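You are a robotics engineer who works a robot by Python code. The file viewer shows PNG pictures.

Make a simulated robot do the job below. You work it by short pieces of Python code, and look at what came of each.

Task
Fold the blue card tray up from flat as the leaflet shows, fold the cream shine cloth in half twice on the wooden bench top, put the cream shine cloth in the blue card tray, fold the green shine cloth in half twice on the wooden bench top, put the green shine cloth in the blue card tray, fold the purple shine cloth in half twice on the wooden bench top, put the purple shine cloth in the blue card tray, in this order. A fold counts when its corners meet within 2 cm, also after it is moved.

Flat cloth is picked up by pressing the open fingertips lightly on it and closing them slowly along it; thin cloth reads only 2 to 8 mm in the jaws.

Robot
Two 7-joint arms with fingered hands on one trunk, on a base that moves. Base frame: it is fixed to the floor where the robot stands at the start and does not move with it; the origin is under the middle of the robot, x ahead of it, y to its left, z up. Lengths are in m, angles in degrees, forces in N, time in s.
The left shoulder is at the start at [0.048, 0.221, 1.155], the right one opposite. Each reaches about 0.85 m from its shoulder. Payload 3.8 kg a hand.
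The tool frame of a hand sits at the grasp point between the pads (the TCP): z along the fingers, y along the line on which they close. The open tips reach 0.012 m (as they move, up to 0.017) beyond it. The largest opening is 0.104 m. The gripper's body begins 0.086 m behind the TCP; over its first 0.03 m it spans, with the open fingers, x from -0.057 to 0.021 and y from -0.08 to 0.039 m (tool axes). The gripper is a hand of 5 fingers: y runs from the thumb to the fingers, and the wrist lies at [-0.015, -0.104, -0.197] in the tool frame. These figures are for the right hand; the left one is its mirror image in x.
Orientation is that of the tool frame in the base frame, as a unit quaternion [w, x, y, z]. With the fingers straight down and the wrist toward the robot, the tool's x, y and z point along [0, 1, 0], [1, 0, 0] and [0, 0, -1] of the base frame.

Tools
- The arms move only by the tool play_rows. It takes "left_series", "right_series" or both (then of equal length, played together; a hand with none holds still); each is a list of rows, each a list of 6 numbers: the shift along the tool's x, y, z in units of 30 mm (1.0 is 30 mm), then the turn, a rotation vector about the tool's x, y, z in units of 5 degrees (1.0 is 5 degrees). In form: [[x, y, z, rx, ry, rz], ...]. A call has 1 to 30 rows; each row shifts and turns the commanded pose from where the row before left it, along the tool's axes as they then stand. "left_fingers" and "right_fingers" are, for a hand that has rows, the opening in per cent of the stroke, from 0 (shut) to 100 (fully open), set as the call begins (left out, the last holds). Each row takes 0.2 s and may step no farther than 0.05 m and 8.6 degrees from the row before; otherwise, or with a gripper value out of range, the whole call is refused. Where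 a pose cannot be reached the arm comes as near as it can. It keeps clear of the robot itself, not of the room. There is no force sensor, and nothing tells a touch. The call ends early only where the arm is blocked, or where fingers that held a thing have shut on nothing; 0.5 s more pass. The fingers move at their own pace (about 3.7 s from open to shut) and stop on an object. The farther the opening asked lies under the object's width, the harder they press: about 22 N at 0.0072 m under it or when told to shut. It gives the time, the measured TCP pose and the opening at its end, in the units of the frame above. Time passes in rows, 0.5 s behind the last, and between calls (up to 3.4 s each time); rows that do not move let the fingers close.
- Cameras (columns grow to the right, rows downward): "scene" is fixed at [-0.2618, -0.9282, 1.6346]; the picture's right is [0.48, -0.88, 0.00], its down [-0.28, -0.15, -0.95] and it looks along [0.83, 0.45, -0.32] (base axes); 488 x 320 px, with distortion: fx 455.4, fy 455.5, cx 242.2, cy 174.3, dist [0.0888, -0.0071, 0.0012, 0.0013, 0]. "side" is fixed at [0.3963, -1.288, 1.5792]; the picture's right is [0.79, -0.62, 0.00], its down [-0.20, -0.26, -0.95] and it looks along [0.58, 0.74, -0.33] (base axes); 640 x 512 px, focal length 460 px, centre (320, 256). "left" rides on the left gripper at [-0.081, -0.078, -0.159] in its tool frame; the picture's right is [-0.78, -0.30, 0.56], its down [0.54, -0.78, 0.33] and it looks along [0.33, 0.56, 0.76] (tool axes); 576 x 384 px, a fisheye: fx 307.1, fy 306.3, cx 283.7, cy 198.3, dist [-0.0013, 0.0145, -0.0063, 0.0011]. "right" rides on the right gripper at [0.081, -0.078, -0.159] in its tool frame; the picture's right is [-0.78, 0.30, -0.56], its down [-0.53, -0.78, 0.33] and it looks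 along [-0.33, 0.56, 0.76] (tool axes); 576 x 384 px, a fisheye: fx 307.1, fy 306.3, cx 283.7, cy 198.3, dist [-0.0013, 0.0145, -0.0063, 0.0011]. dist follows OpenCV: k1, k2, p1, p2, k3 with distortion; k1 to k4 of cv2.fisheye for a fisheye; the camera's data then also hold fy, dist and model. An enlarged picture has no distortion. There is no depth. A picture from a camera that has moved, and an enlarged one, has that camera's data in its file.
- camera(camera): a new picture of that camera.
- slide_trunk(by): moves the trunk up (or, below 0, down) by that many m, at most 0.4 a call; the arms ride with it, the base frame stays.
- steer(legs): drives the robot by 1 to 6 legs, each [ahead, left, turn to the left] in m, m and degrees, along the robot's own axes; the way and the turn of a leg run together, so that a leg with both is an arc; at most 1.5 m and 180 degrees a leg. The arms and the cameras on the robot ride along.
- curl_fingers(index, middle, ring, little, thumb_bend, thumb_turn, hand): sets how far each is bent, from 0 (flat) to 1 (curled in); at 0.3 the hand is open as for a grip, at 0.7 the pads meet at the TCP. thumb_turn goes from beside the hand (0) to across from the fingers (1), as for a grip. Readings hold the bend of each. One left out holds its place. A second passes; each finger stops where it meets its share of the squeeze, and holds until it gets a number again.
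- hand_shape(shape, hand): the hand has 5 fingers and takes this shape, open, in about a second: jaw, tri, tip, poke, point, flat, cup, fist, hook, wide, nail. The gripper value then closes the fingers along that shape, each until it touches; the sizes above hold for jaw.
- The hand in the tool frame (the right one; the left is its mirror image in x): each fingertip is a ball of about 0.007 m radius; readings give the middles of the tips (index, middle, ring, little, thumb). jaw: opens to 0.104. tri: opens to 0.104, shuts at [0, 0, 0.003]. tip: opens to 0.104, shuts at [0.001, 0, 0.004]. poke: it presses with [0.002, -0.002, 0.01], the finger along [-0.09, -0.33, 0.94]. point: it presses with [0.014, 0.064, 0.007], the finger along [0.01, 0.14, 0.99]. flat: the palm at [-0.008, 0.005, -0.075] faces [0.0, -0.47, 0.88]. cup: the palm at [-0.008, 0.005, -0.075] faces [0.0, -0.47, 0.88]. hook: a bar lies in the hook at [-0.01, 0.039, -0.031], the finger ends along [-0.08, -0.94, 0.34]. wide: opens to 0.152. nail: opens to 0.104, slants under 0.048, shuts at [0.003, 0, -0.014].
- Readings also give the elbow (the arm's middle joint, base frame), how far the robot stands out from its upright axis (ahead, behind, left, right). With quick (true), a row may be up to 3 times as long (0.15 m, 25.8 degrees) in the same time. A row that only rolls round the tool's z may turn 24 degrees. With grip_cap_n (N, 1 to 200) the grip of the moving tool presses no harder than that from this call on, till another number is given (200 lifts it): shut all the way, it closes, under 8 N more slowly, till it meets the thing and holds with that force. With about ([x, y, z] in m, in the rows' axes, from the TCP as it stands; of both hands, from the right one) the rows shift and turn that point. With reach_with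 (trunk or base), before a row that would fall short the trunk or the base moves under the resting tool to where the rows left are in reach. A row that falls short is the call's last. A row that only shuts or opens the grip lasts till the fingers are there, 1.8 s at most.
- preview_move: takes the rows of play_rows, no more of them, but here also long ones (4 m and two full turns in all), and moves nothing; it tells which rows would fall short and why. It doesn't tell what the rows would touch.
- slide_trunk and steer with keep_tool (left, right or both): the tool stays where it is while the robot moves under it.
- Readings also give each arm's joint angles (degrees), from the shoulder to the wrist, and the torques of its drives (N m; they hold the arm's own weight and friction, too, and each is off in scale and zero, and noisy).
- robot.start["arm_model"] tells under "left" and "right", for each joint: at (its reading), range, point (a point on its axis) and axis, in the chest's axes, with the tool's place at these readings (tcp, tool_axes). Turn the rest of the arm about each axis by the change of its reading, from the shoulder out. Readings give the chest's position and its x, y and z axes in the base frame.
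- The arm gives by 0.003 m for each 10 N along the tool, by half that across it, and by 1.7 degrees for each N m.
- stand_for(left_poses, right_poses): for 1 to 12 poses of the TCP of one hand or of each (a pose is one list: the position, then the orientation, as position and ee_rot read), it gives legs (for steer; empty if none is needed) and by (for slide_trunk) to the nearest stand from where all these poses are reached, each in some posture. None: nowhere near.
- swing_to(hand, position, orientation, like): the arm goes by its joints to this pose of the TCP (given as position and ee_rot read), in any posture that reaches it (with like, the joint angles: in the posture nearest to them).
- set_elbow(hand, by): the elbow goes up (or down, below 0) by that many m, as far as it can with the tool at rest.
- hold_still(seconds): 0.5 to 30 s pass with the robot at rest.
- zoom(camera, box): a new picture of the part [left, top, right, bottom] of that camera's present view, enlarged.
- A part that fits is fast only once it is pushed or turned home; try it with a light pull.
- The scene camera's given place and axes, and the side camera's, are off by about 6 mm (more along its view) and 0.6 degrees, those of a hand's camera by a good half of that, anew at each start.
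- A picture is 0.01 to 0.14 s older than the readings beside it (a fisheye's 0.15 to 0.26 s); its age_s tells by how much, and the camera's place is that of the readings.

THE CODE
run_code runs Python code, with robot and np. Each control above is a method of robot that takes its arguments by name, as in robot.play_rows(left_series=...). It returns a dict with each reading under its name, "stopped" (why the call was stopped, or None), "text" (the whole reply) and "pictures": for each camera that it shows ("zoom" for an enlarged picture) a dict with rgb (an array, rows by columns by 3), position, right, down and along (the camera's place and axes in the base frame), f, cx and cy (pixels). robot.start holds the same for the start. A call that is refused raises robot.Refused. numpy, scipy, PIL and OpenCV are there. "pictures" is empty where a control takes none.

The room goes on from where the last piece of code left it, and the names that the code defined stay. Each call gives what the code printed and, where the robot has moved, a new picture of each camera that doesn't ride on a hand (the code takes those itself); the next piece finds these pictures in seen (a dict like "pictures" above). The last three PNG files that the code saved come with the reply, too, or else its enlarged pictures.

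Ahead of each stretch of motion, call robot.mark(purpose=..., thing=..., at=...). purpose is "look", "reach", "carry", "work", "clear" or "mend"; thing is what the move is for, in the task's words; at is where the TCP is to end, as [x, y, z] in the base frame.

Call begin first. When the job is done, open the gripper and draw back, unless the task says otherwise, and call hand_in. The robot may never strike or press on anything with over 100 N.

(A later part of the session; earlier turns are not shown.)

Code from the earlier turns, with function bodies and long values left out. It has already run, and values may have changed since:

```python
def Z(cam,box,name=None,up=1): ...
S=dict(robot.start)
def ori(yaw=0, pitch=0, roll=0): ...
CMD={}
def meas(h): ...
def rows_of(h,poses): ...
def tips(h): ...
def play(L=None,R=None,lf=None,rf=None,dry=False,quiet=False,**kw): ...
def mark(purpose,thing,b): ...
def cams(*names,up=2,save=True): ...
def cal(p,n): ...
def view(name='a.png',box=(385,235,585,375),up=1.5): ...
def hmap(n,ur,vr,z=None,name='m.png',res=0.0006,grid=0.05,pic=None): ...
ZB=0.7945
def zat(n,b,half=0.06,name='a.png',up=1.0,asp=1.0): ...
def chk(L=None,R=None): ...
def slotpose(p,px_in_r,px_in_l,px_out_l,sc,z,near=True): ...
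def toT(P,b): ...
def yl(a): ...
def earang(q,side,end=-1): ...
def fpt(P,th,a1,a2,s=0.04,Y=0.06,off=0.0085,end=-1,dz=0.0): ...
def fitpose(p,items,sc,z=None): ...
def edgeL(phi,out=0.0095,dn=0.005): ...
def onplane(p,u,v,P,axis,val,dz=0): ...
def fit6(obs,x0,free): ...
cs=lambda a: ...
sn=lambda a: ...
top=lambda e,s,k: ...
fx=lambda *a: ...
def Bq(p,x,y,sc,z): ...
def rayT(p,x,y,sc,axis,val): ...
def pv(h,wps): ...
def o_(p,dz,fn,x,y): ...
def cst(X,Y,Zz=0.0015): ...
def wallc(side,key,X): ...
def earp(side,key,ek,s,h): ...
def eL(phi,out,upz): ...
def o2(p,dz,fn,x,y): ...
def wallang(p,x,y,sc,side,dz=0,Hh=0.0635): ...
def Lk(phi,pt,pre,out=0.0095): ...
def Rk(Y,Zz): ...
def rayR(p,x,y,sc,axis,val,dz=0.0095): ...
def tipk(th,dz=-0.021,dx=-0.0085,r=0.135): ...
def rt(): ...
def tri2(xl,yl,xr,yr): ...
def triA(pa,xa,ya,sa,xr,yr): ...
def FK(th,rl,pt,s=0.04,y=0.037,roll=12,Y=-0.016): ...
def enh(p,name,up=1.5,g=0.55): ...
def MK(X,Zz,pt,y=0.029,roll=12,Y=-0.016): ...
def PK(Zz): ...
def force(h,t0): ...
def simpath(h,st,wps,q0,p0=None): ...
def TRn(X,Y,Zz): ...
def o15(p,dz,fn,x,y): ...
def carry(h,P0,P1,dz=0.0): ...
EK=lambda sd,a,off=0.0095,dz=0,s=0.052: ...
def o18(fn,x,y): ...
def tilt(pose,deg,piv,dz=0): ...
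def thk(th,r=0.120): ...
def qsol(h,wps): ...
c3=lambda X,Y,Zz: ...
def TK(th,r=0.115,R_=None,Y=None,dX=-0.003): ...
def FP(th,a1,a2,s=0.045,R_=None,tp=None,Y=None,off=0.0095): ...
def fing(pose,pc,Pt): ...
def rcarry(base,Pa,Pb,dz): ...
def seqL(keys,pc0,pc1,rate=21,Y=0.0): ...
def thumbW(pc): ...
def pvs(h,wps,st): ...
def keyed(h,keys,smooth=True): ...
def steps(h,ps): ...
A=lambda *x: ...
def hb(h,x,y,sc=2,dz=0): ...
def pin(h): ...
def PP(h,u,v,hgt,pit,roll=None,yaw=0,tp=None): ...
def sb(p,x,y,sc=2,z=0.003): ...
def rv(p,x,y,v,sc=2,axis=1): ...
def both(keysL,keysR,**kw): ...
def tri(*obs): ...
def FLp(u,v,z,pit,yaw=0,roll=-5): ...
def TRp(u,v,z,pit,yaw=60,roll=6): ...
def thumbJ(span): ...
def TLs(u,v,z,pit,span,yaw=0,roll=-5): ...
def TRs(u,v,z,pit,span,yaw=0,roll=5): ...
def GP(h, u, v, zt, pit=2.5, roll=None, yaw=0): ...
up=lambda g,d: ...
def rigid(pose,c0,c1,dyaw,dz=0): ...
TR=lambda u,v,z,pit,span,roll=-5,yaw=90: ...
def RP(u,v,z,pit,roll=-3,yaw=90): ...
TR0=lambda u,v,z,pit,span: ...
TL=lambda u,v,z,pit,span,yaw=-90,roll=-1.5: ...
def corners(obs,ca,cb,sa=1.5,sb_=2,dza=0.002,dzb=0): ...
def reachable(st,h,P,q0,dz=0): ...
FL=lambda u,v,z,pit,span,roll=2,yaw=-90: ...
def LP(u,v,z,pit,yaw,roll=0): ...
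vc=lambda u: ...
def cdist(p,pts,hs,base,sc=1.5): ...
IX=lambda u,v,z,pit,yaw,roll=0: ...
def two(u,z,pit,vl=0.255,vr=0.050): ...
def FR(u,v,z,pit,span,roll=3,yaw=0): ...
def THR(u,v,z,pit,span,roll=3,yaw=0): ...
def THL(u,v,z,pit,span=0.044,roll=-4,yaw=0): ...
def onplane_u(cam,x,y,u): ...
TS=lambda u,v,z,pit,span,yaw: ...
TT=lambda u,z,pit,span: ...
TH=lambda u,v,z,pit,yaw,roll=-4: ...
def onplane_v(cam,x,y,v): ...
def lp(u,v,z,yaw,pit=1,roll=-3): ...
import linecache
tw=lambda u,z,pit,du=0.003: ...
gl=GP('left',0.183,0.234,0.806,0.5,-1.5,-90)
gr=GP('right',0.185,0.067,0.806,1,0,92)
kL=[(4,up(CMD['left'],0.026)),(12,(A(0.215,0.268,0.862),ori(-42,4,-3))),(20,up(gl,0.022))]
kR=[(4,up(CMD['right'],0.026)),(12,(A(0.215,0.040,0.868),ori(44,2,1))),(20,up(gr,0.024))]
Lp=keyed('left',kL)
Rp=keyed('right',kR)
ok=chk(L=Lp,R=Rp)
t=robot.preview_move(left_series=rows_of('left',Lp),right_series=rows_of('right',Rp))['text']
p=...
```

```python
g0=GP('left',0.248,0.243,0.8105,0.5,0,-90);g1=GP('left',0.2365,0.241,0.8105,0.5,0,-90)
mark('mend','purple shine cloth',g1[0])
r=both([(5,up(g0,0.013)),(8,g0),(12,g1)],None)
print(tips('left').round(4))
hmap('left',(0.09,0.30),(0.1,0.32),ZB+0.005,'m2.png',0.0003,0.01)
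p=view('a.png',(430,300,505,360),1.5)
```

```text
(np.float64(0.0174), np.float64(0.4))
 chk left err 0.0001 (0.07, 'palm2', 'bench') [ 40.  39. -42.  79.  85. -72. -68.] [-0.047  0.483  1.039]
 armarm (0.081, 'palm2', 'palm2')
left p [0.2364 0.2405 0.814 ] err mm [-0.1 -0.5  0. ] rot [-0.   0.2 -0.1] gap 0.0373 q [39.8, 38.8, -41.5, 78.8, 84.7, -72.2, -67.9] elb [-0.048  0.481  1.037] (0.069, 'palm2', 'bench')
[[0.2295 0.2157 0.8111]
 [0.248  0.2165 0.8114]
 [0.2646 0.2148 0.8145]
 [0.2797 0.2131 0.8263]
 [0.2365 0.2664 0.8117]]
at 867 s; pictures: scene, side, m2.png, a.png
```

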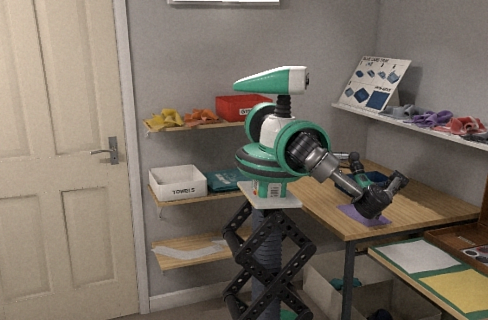

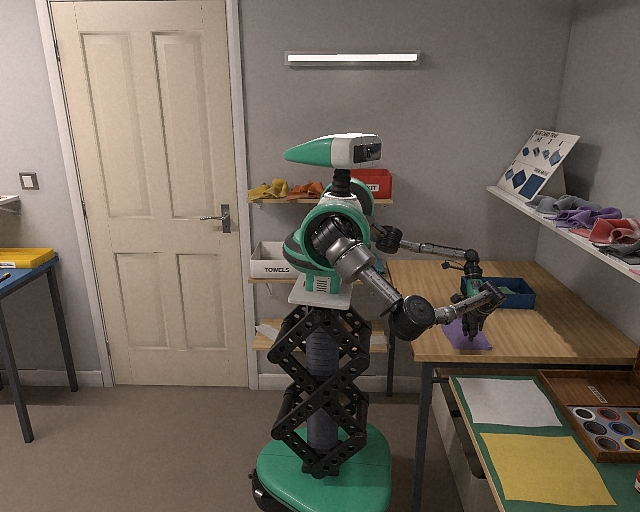

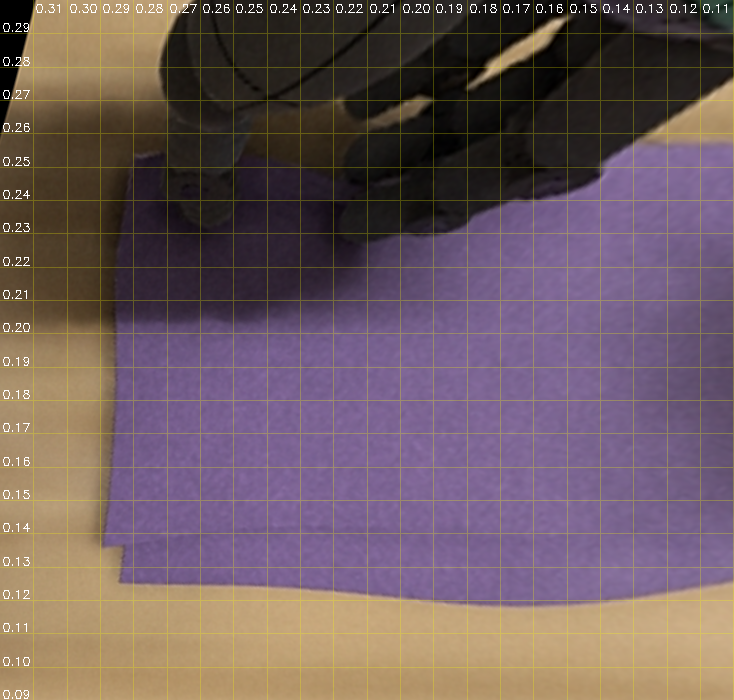

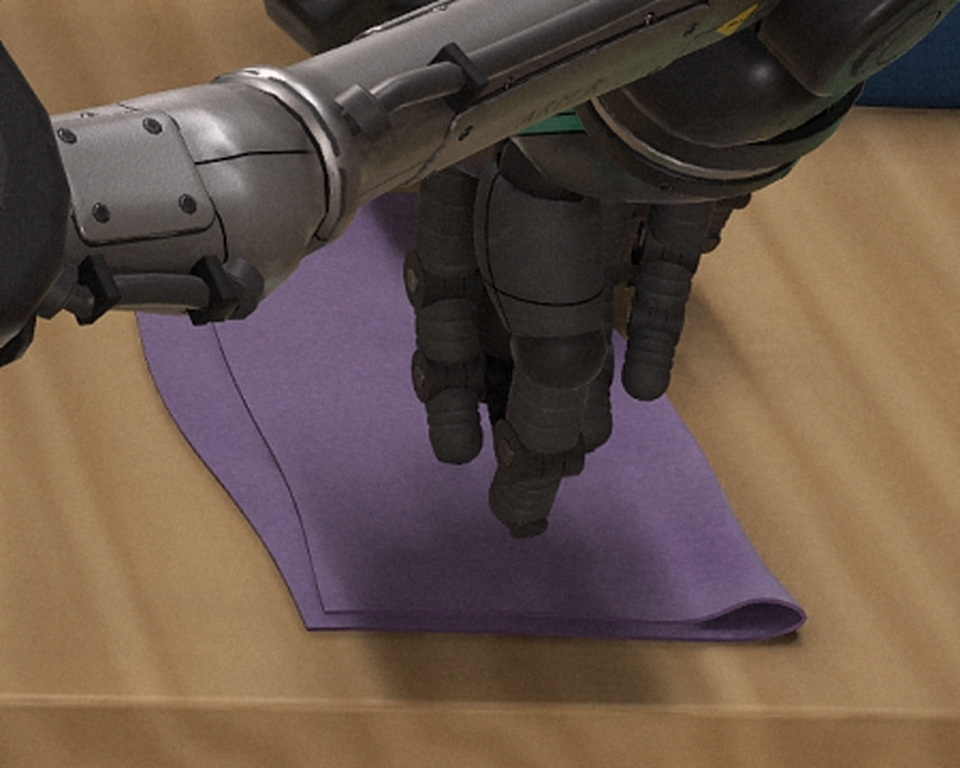

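```python
gl=GP('left',0.185,0.234,0.8048,0.5,-1.5,-90)
gr=GP('right',0.187,0.067,0.8045,-0.5,0,92)
gl3=rigid(gl,(0.187,0.037),(0.183,-0.030),-1.3,0.0);gr3=rigid(gr,(0.187,0.037),(0.183,-0.030),-1.3,0)
mark('carry','purple shine cloth',gr3[0])
r=both([(2,up(g1,0.009)),(6,up(gl,0.014)),(9,gl),(10,gl),(20,gl3)],[(3,CMD['right']),(9,gr),(10,gr),(20,gr3)])
print(tips('left').round(4),tips('right').round(4))
hmap('right',(0.07,0.31),(-0.07,0.29),ZB+0.0115,'m3.png',0.0004,0.02)
hmap('left',(0.07,0.31),(-0.07,0.29),ZB+0.005,'m2.png',0.0004,0.02)
p=view('a.png',(430,305,505,368),1.5)
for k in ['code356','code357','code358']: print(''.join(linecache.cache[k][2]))
```

```text
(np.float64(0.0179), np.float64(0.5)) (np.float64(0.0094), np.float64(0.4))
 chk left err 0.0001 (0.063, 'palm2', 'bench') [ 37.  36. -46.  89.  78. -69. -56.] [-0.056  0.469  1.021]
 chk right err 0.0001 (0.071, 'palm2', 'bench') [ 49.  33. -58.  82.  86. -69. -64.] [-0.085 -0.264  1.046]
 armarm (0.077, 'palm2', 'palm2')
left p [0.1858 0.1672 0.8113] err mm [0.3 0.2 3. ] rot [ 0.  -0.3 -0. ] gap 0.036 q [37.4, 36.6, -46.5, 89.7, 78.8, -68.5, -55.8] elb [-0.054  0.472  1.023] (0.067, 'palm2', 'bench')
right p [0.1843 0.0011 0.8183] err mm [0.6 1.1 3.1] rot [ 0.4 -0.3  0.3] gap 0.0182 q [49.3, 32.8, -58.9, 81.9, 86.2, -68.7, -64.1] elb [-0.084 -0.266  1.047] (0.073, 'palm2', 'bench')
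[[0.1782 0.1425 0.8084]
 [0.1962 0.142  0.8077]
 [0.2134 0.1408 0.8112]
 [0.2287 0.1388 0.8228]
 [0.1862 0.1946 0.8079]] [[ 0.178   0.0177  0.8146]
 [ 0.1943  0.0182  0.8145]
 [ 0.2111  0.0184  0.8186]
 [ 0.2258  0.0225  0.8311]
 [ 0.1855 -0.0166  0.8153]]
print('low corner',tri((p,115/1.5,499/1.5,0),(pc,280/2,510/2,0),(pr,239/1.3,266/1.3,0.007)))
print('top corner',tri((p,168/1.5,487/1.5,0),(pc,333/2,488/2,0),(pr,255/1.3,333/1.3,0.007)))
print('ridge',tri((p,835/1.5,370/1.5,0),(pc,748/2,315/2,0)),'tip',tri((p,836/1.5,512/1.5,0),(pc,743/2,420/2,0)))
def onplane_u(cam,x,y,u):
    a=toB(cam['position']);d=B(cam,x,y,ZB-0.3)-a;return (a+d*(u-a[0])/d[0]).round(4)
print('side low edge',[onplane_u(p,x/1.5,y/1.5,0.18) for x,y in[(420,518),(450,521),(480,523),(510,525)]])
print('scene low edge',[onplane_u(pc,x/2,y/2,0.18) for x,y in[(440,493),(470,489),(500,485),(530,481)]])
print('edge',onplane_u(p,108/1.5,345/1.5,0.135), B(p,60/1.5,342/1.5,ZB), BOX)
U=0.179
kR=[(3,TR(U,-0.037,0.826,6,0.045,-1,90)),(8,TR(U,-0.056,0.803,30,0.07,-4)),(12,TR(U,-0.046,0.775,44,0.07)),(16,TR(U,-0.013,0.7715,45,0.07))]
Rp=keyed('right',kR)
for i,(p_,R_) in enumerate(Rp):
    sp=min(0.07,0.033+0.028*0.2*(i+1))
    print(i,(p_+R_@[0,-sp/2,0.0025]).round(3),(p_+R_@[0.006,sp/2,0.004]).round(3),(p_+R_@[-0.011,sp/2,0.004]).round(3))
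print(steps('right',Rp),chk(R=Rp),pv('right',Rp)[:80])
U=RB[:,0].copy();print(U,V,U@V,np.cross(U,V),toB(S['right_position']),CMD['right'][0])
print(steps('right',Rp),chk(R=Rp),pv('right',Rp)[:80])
at 872 s; pictures: scene, side, m3.png, m2.png, a.png
```

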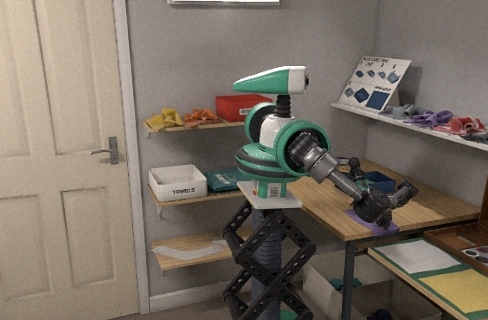

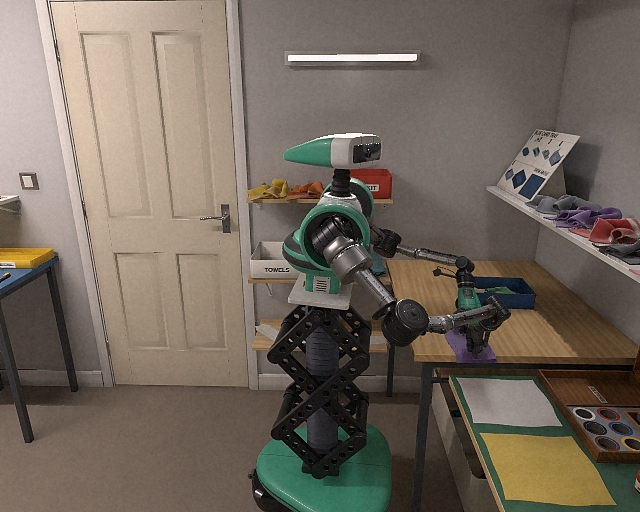

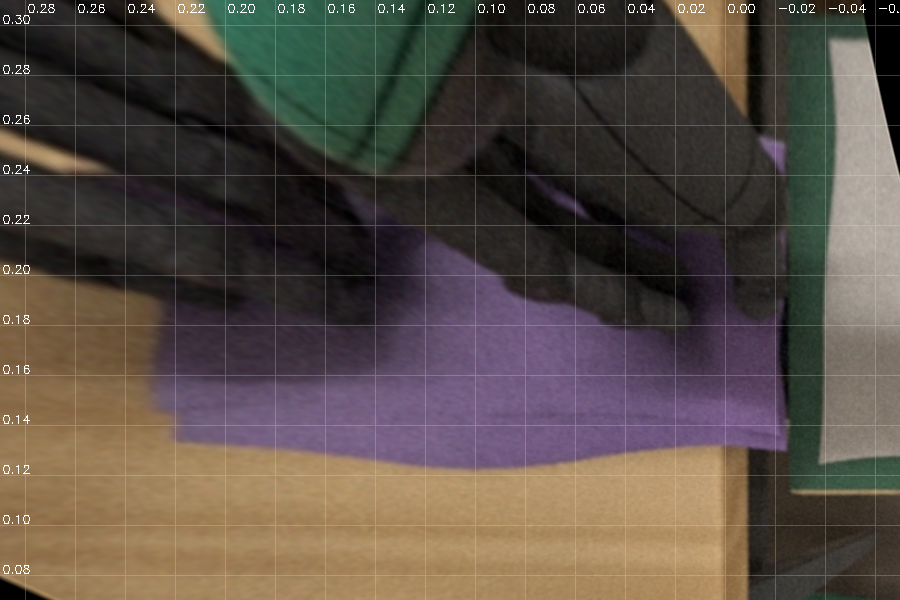

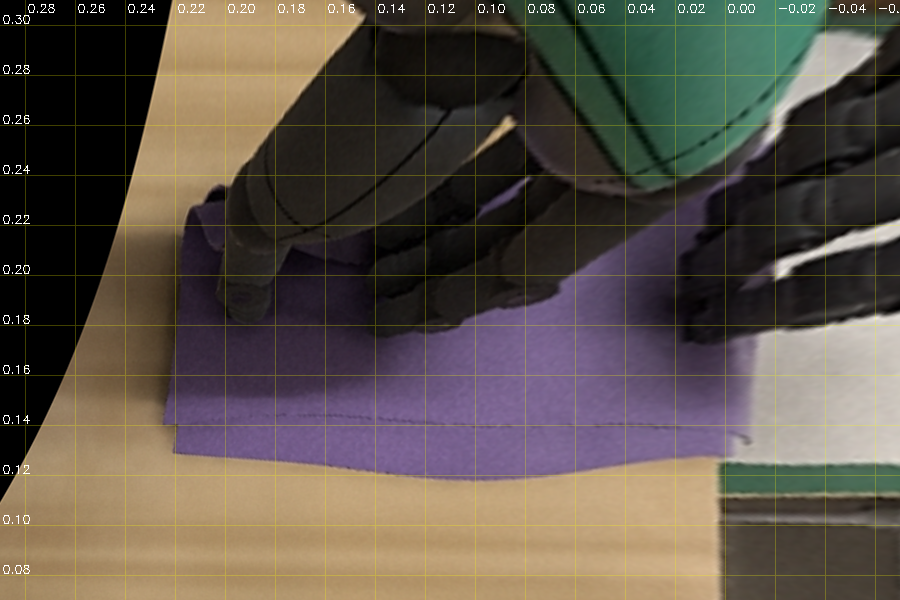

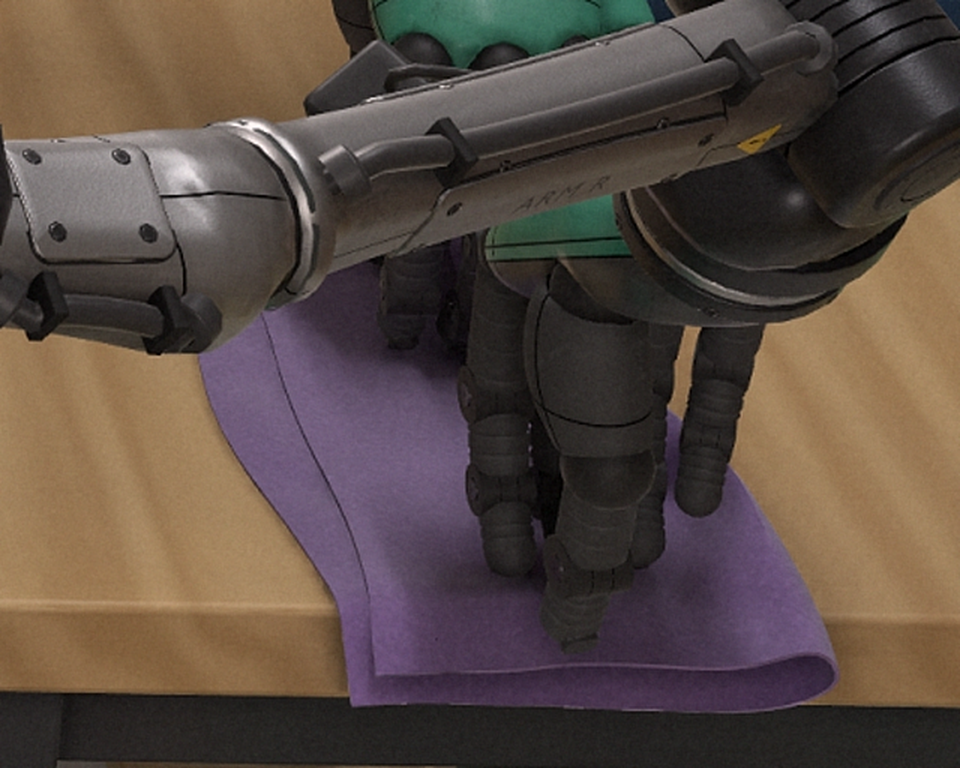

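```python
pl=zat('left',A(0.21,0.19,0.805),0.05,'a.png',1.5)
pr=zat('right',A(0.22,0.15,0.805),0.09,'b.png',1.5)
pc=cal(Z('scene',[345,195,400,232],'c.png',2),'scene')
```

```text
at 872 s; pictures: a.png, b.png, c.png
```

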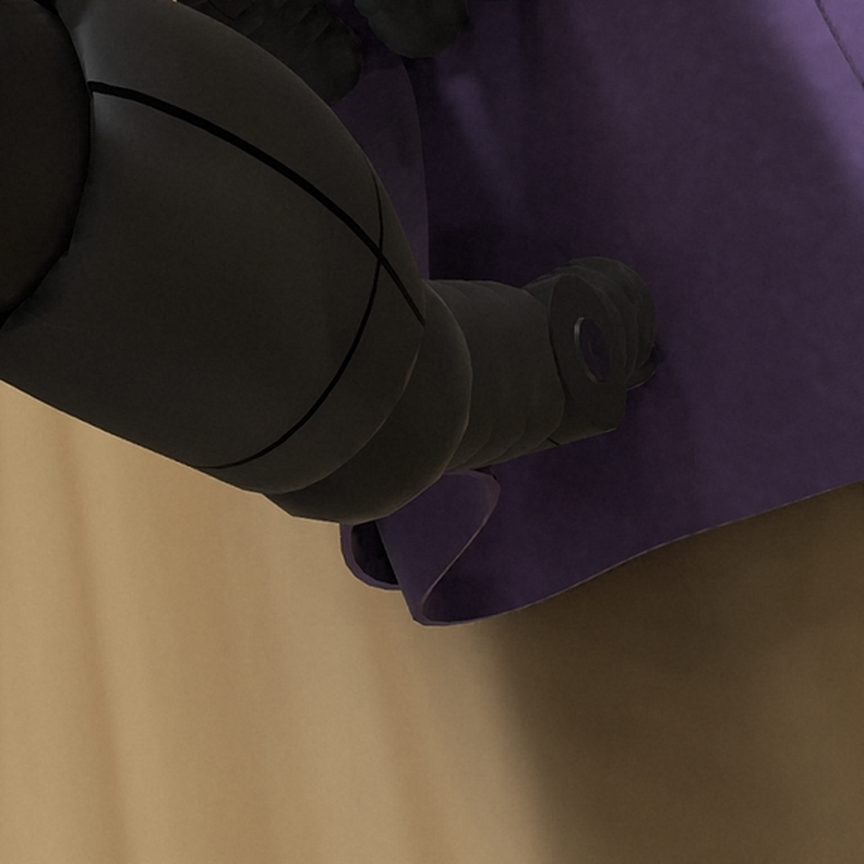

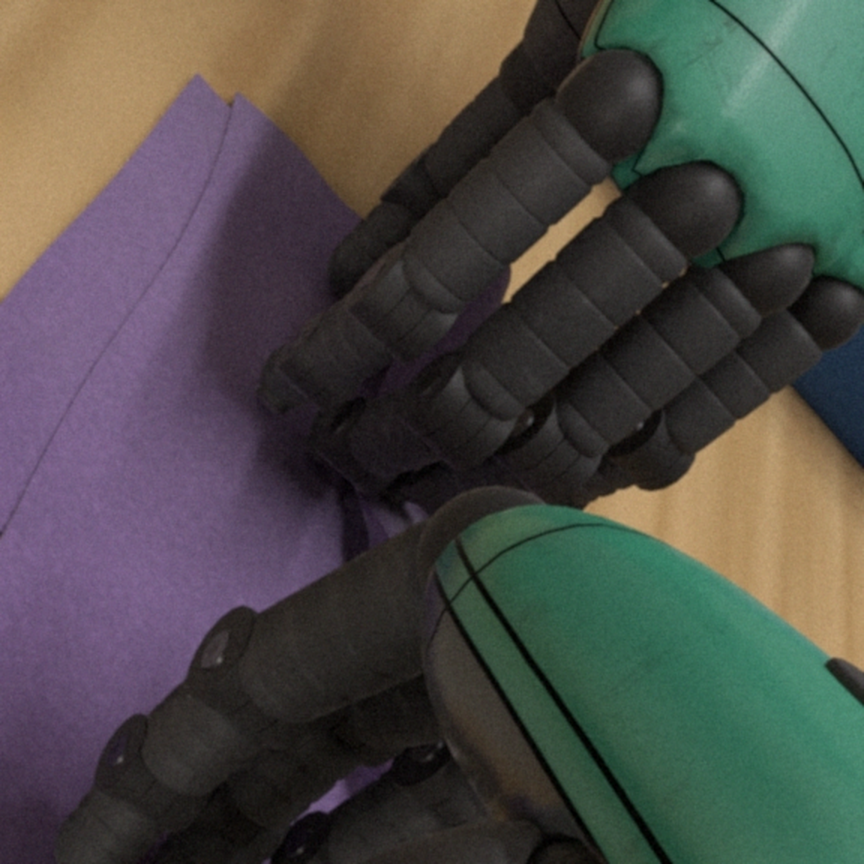

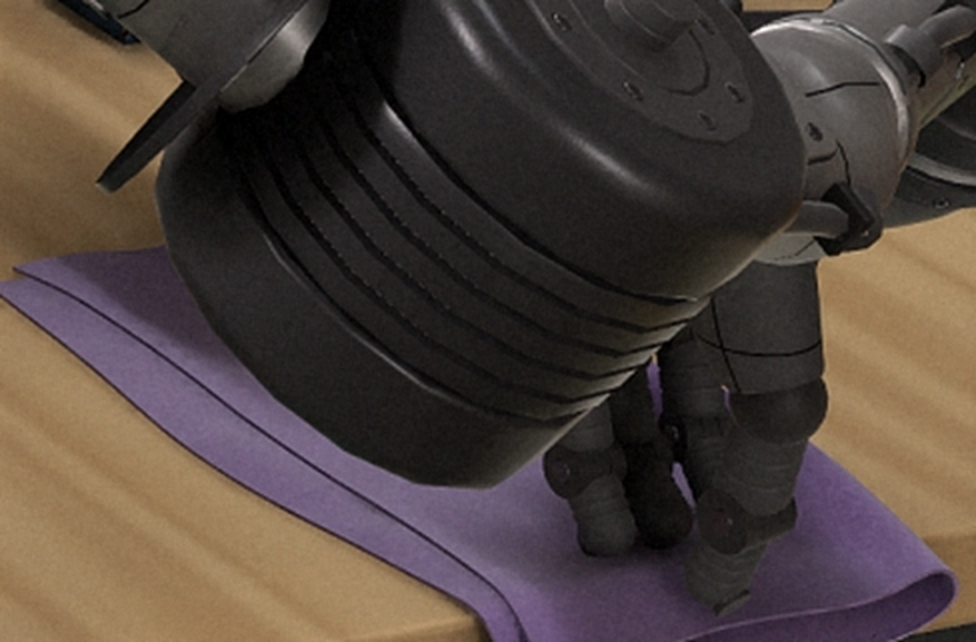

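```python
GLf=lambda u,v,z: GP('left',u,v,z,0.5,-1.5,-91)
mark('mend','purple shine cloth',GLf(0.24,0.168,0.822)[0])
r=both([(2,GLf(0.189,0.167,0.811)),(6,GLf(0.215,0.168,0.8135)),(10,GLf(0.238,0.168,0.824))],None)
print(tips('left').round(4))
hmap('left',(0.07,0.31),(-0.07,0.29),ZB+0.005,'m2.png',0.0004,0.02)
pl=zat('left',A(0.22,0.19,0.805),0.06,'a.png',1.5)
p=view('b.png',(430,305,505,368),1.5)
```

```text
(np.float64(0.0079), np.float64(0.2))
 chk left err 0.0001 (0.067, 'palm2', 'bench') [ 45.  31. -46.  77.  81. -73. -61.] [-0.023  0.443  1.035]
 armarm (0.076, 'palm2', 'palm2')
left p [0.2381 0.168  0.8272] err mm [ 0.1  0.  -0.3] rot [-0.1 -0.1  0. ] gap 0.0366 q [44.9, 30.9, -45.8, 77.1, 80.6, -72.4, -60.6] elb [-0.023  0.443  1.034] (0.083, 'palm2', 'bench')
[[0.2307 0.1433 0.8244]
 [0.248  0.1419 0.824 ]
 [0.2656 0.1414 0.8265]
 [0.2812 0.1399 0.8387]
 [0.2379 0.1936 0.8238]]
at 874 s; pictures: scene, side, m2.png, a.png, b.png
```

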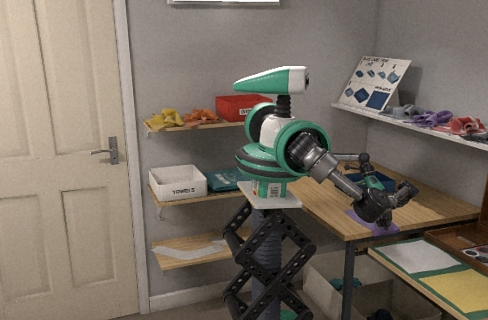

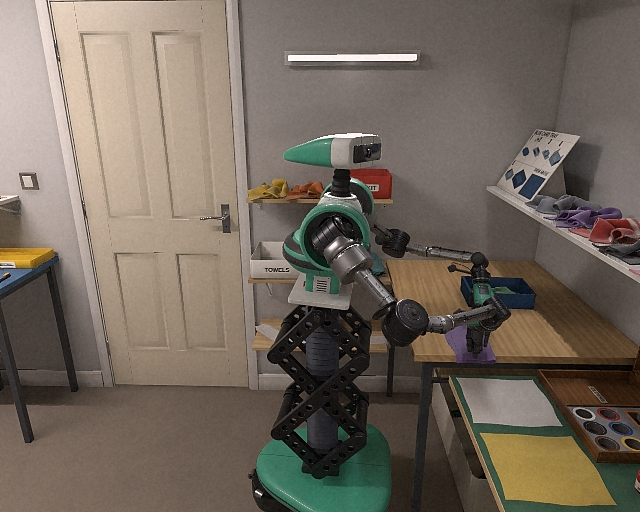

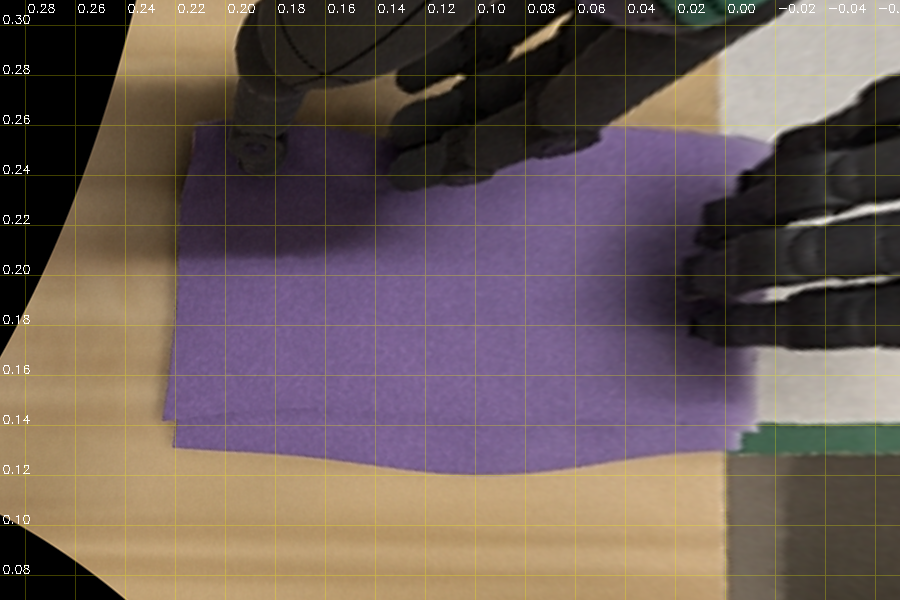

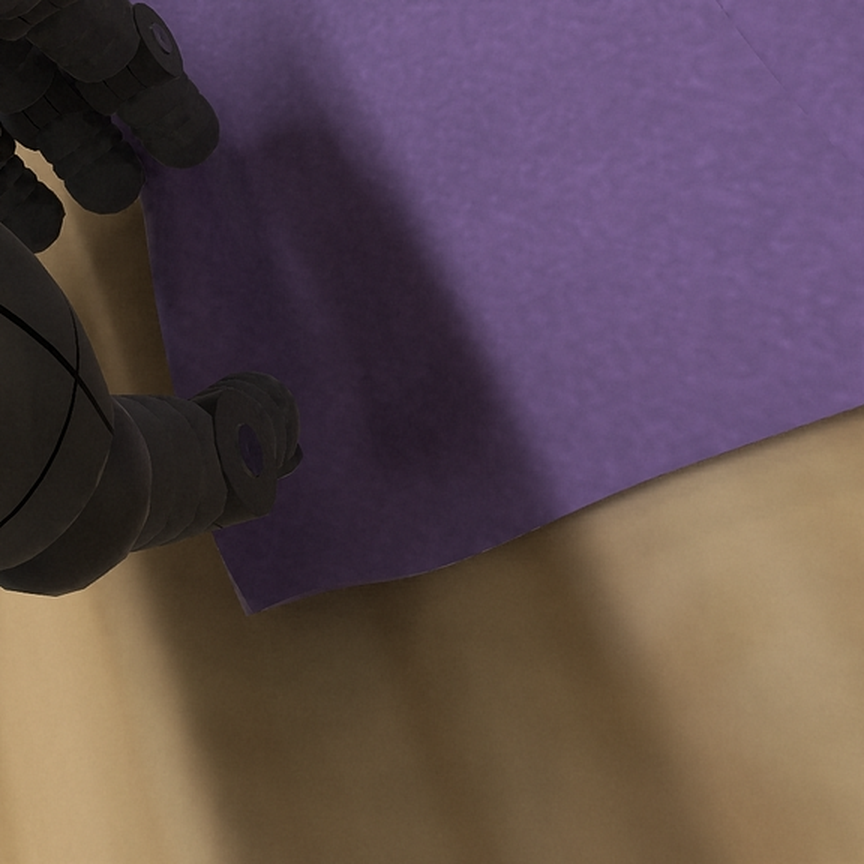

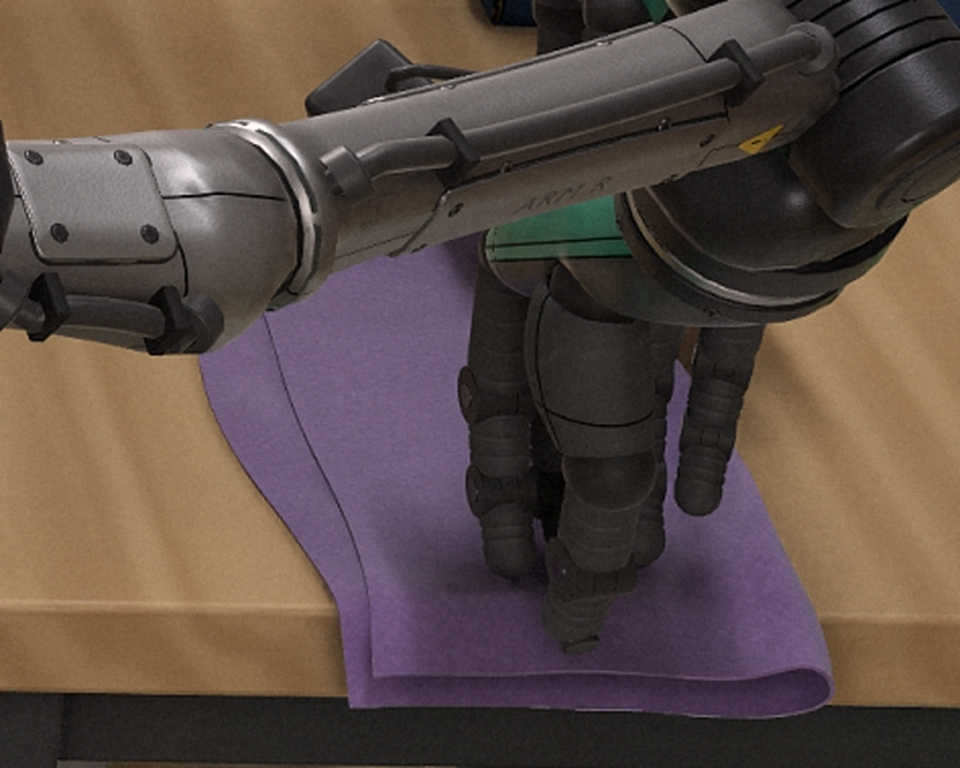

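```python
gl3=GLf(0.183,0.168,0.805)
mark('reach','purple shine cloth',gl3[0])
r=both([(2,GLf(0.234,0.168,0.836)),(6,GLf(0.187,0.168,0.832)),(10,gl3)],None)
ug=0.184
kR=[(3,TR(ug,-0.037,0.826,6,0.045,-1,90)),(8,TR(ug,-0.056,0.803,30,0.07,-4)),(12,TR(ug,-0.046,0.775,44,0.07)),(16,TR(ug,-0.013,0.7715,45,0.07))]
mark('reach','purple shine cloth',kR[-1][1][0])
r=both(None,kR,rf=54)
print(tips('right').round(4))
pc=cal(Z('scene',[360,210,410,243],'a.png',2),'scene')
pr=zat('right',A(0.18,-0.01,0.79),0.06,'b.png',1.3)
hmap('left',(0.07,0.31),(-0.07,0.29),ZB+0.005,'m2.png',0.0004,0.02)
```

```text
(np.float64(0.0154), np.float64(0.0))
 chk left err 0.0001 (0.064, 'palm2', 'bench') [ 37.  37. -46.  90.  79. -68. -55.] [-0.057  0.473  1.022]
 armarm (0.076, 'palm2', 'palm2')
left p [0.1831 0.1669 0.8113] err mm [ 0.1 -1.1  2.8] rot [-0.  -0.5  0. ] gap 0.037 q [36.5, 36.7, -45.9, 90.6, 78.1, -68.5, -55.1] elb [-0.057  0.473  1.022] (0.067, 'palm2', 'bench')
(np.float64(0.0105), np.float64(5.5))
 chk right err 0.0001 (0.048, 'palm2', 'bench') [  34.   24.  -38.   55.  125.  -76. -111.] [-0.121 -0.228  0.992]
 armarm (0.082, 'palm2', 'palm2')
right p [0.1832 0.01   0.7993] err mm [-0.6 -0.7  0.6] rot [-0.3 -0.3  0.2] gap 0.0561 q [33.4, 24.5, -38.0, 55.5, 124.0, -75.9, -110.8] elb [-0.122 -0.229  0.992] (0.049, 'palm2', 'bench')
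[[ 0.1768  0.0382  0.8209]
 [ 0.1932  0.0367  0.8213]
 [ 0.2105  0.0339  0.8271]
 [ 0.2237  0.0256  0.8373]
 [ 0.1829 -0.0129  0.7729]]
at 880 s; pictures: scene, side, a.png, b.png, m2.png
```

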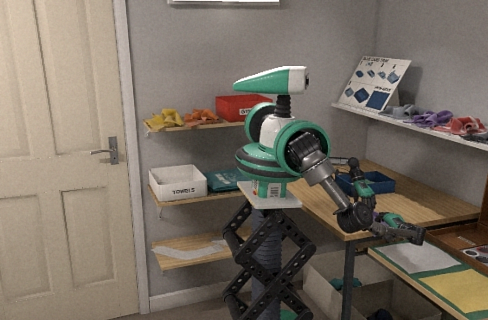

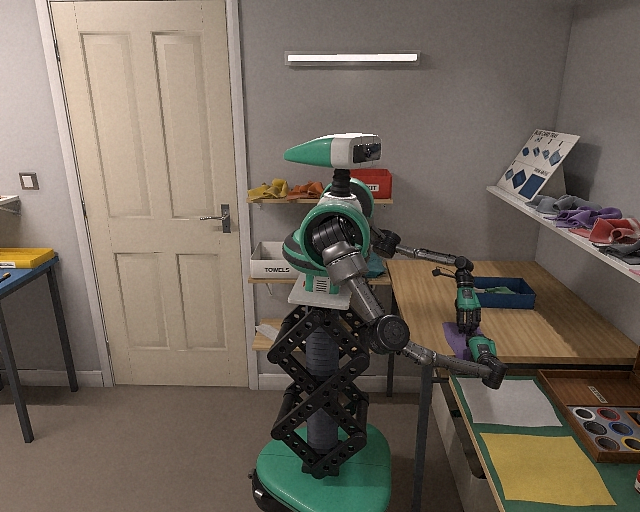

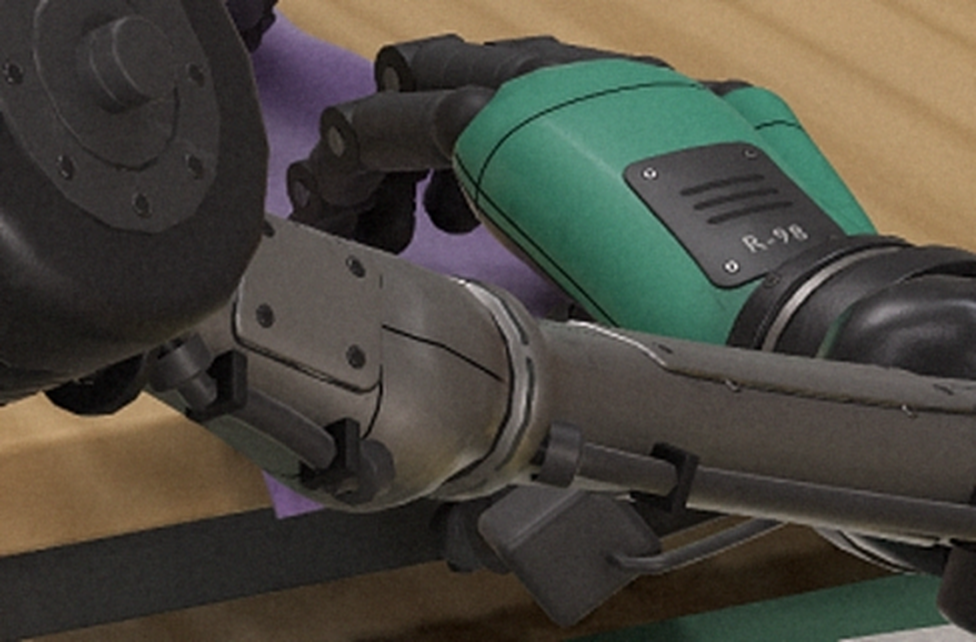

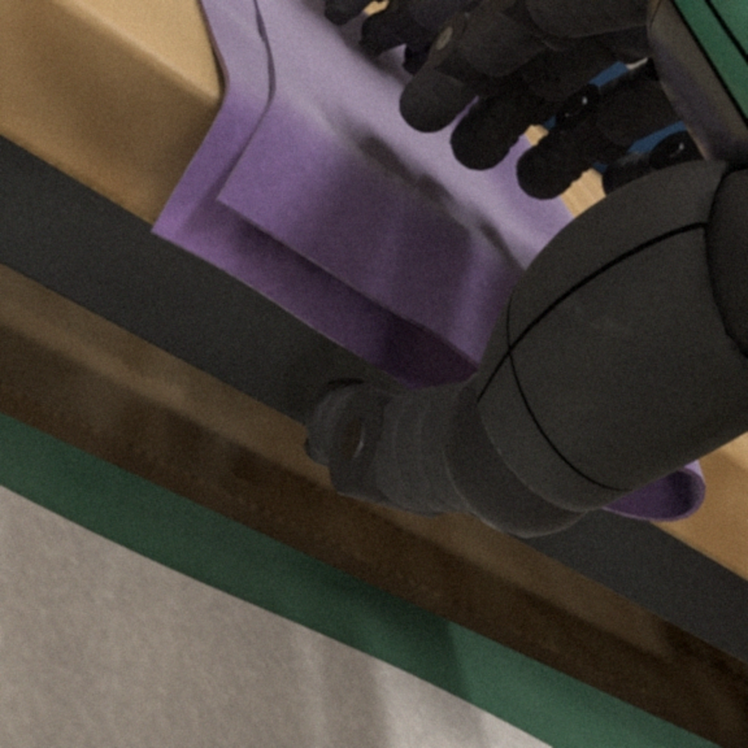

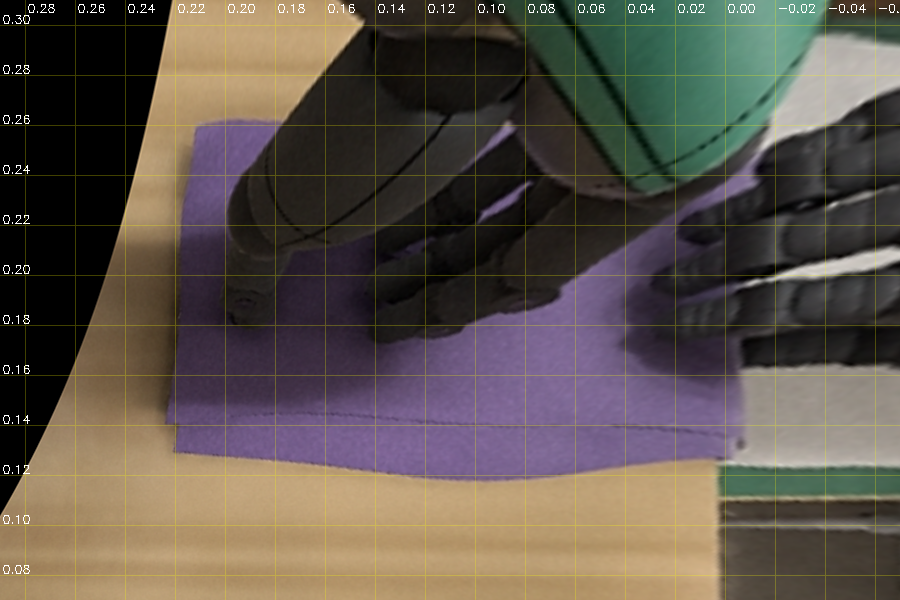

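```python
print('RB',tri((pr,152/1.3,232/1.3,0.007),(pc,277/2,517/2,0)))
print([onplane_u(pr,x/1.3,y/1.3,u_) for x,y,u_ in[(152,232,0.128),(219,200,0.135),(380,370,0.183),(400,330,0.183),(350,430,0.183)]])
pr2=zat('right',A(0.17,-0.015,0.78),0.03,'b.png',1.3)
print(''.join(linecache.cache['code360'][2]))
```

```text
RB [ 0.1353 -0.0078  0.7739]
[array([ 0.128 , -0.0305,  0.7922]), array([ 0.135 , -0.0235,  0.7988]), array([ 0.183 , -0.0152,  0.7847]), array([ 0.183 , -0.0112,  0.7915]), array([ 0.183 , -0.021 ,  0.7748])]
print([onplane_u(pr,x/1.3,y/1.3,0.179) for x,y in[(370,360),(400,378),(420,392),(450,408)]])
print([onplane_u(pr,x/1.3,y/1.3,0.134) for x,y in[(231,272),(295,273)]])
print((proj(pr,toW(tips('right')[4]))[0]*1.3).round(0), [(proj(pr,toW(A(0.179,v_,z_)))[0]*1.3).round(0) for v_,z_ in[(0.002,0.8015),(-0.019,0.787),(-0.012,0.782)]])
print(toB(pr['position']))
at 880 s; pictures: b.png
```

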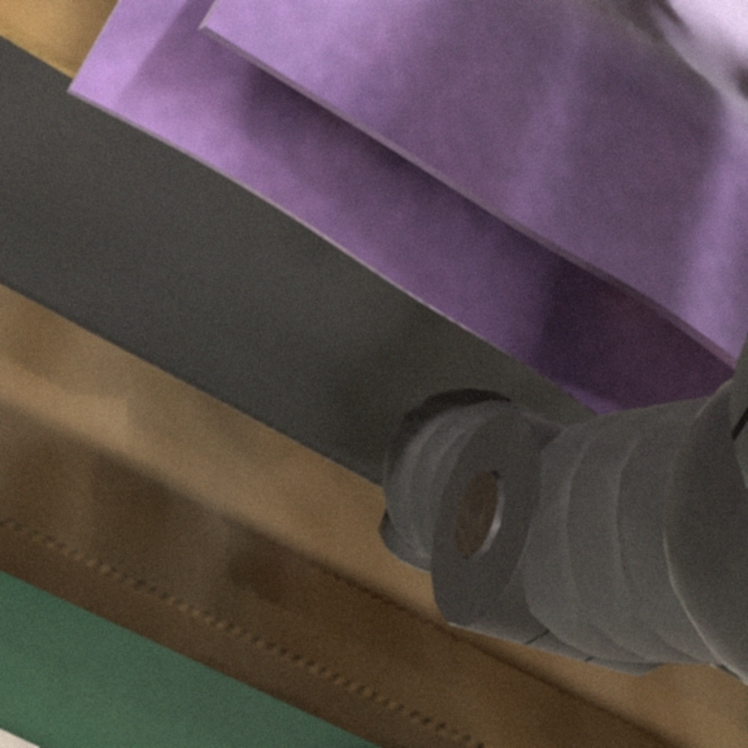

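```python
zs=[0.775,0.782,0.789,0.795,0.800,0.803,0.806,0.808,0.809,0.809,0.809,0.809]
vs=[-0.0098,-0.0096,-0.0102,-0.011]+[-0.0115]*8
pits=np.linspace(45,38,12)
Rp=[TR(ug,v_,z_,pt,max(0.016,0.07-0.0056*(i+1.6))) for i,(v_,z_,pt) in enumerate(zip(vs,zs,pits))]
mark('work','purple shine cloth',Rp[-1][0])
if chk(R=Rp): play(R=Rp,rf=0)
print(tips('right').round(4),S['right_fingertips'])
pr=zat('right',A(0.18,-0.005,0.805),0.065,'b.png',1.3)
pl=zat('left',A(0.18,0.0,0.805),0.08,'c.png',1.3)
p=view('a.png',(440,325,505,377),1.5)
```

```text
chk right err 0.0001 (0.048, 'palm2', 'bench') [  33.   30.  -39.   66.  120.  -72. -103.] [-0.131 -0.255  1.002]
 armarm (0.135, 'palm2', 'palm2')
STOPPED stopped in row 7 (right hand): the held thing left the tool; the commanded pose is now the measured one
left p [0.1832 0.1663 0.8115] err mm [ 0.2 -1.7  3. ] rot [ 0.  -0.3  0. ] gap 0.0363 q [36.5, 36.7, -45.9, 90.7, 78.1, -68.5, -54.9] elb [-0.057  0.472  1.022] (0.067, 'palm2', 'bench')
right p [ 0.184  -0.001   0.8173] err mm [0.2 4.9 0.8] rot [ 3.5 -0.3  0.1] gap 0.0 q [32.8, 28.5, -37.9, 63.1, 122.1, -73.6, -105.5] elb [-0.13  -0.247  0.997] (0.071, 'palm2', 'bench')
[[ 0.1777  0.0059  0.8155]
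 [ 0.1958  0.0041  0.8166]
 [ 0.2116 -0.0021  0.8182]
 [ 0.2261 -0.0103  0.8306]
 [ 0.1845 -0.0057  0.8078]] [[0.0068, 0.004, 0.0053], [-0.0114, 0.0033, 0.005], [-0.0276, -0.0004, 0.0011], [-0.0434, 0.0016, -0.0123], [-0.0001, -0.0098, 0.004]]
at 885 s; pictures: scene, side, b.png, c.png, a.png
```

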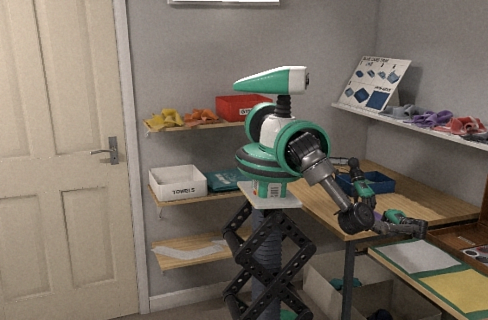

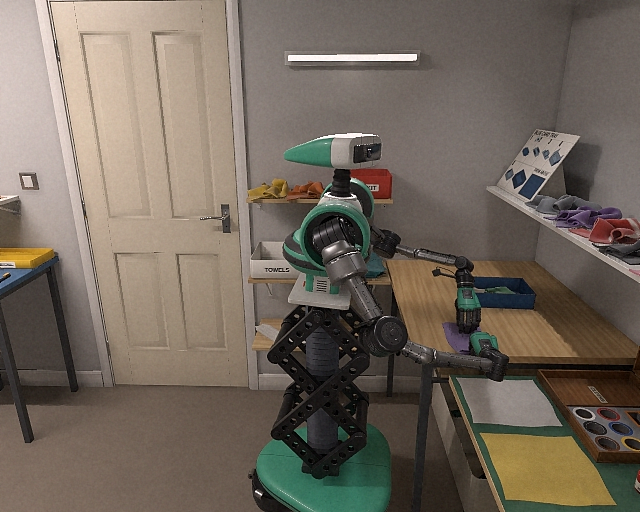

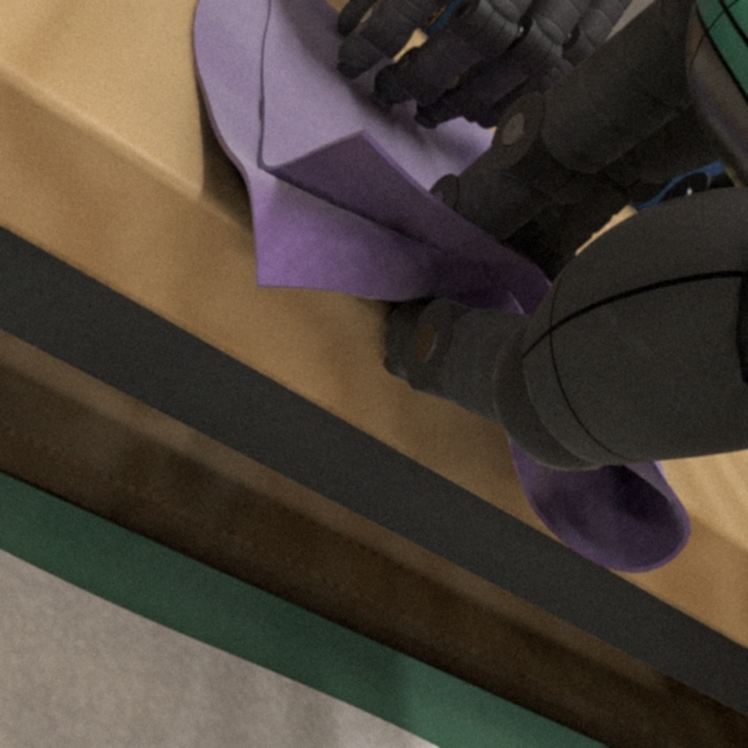

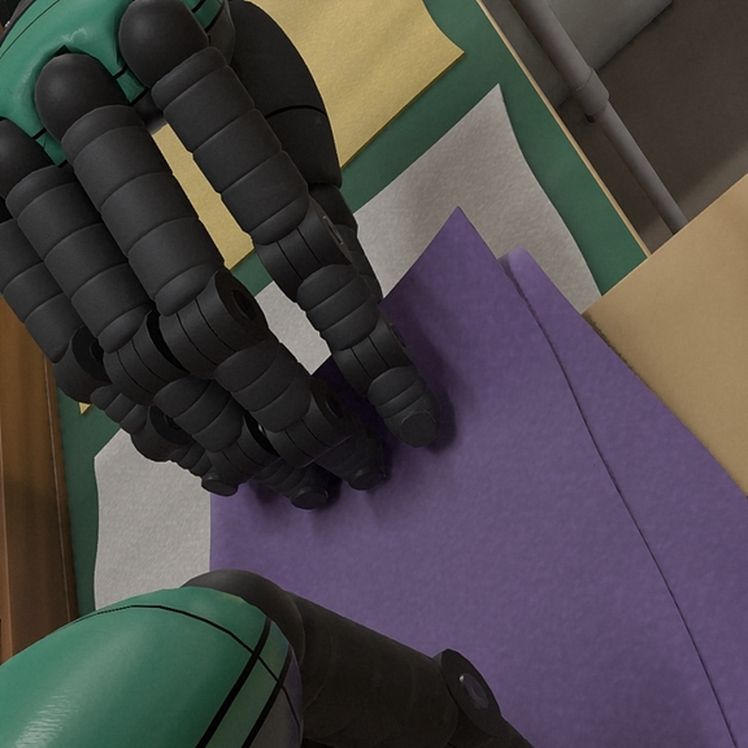

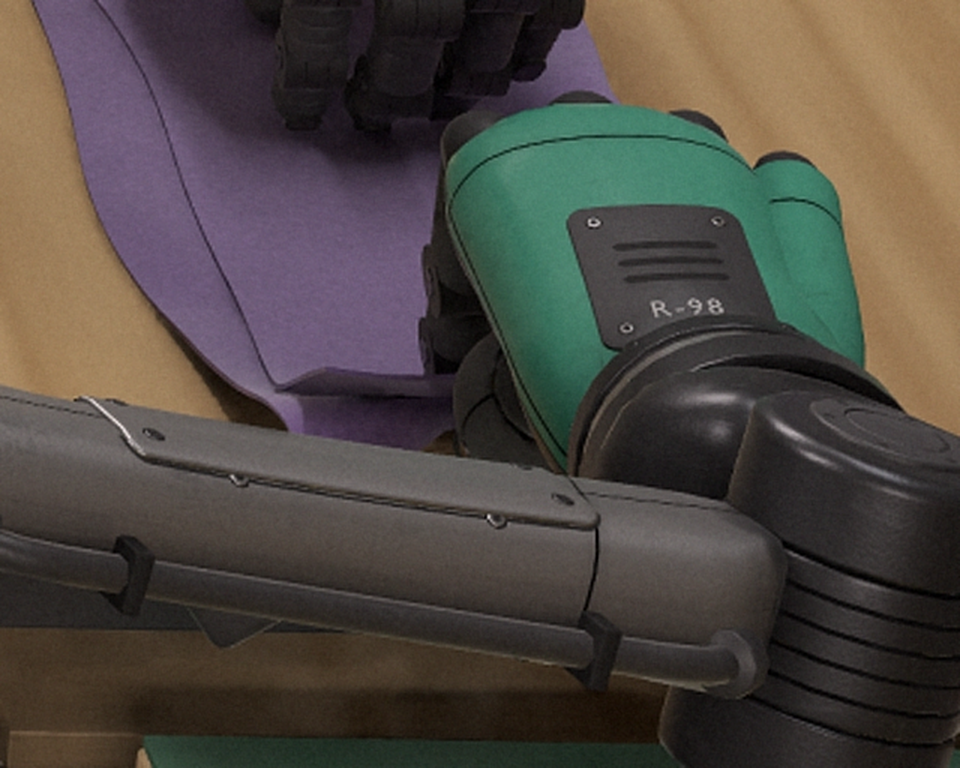

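```python
print(CMD['right'][0],meas('right')[0])
pr2=zat('right',A(0.18,-0.006,0.81),0.025,'b.png',1.5)
pl2=zat('left',A(0.155,0.0,0.805),0.045,'c.png',1.3)
print('RT',tri((pr,364/1.3,131/1.3,0.007),(pl,459/1.3,206/1.3,0.002),(p,332/1.5,368/1.5,0)))
print('RT2',tri((pr,364/1.3,131/1.3,0.007),(pl,459/1.3,206/1.3,0.002)))
print('crease',tri((pr,262/1.3,167/1.3,0.007),(p,275/1.5,388/1.5,0)))
print([onplane_u(pr,x/1.3,y/1.3,u_) for x,y,u_ in[(259,285,0.135),(430,297,0.175),(262,167,0.14),(364,131,0.14)]])
```

```text
[ 0.184  -0.001   0.8173] [ 0.184  -0.001   0.8173]
RT [ 0.1415 -0.0165  0.8279]
RT2 [ 0.1411 -0.0141  0.8288]
crease [0.14   0.0069 0.8072]
[array([ 0.135 , -0.0481,  0.8206]), array([ 0.175 , -0.0159,  0.8201]), array([0.14  , 0.0015, 0.8159]), array([ 0.14  , -0.0252,  0.8404])]
at 885 s; pictures: b.png, c.png
```

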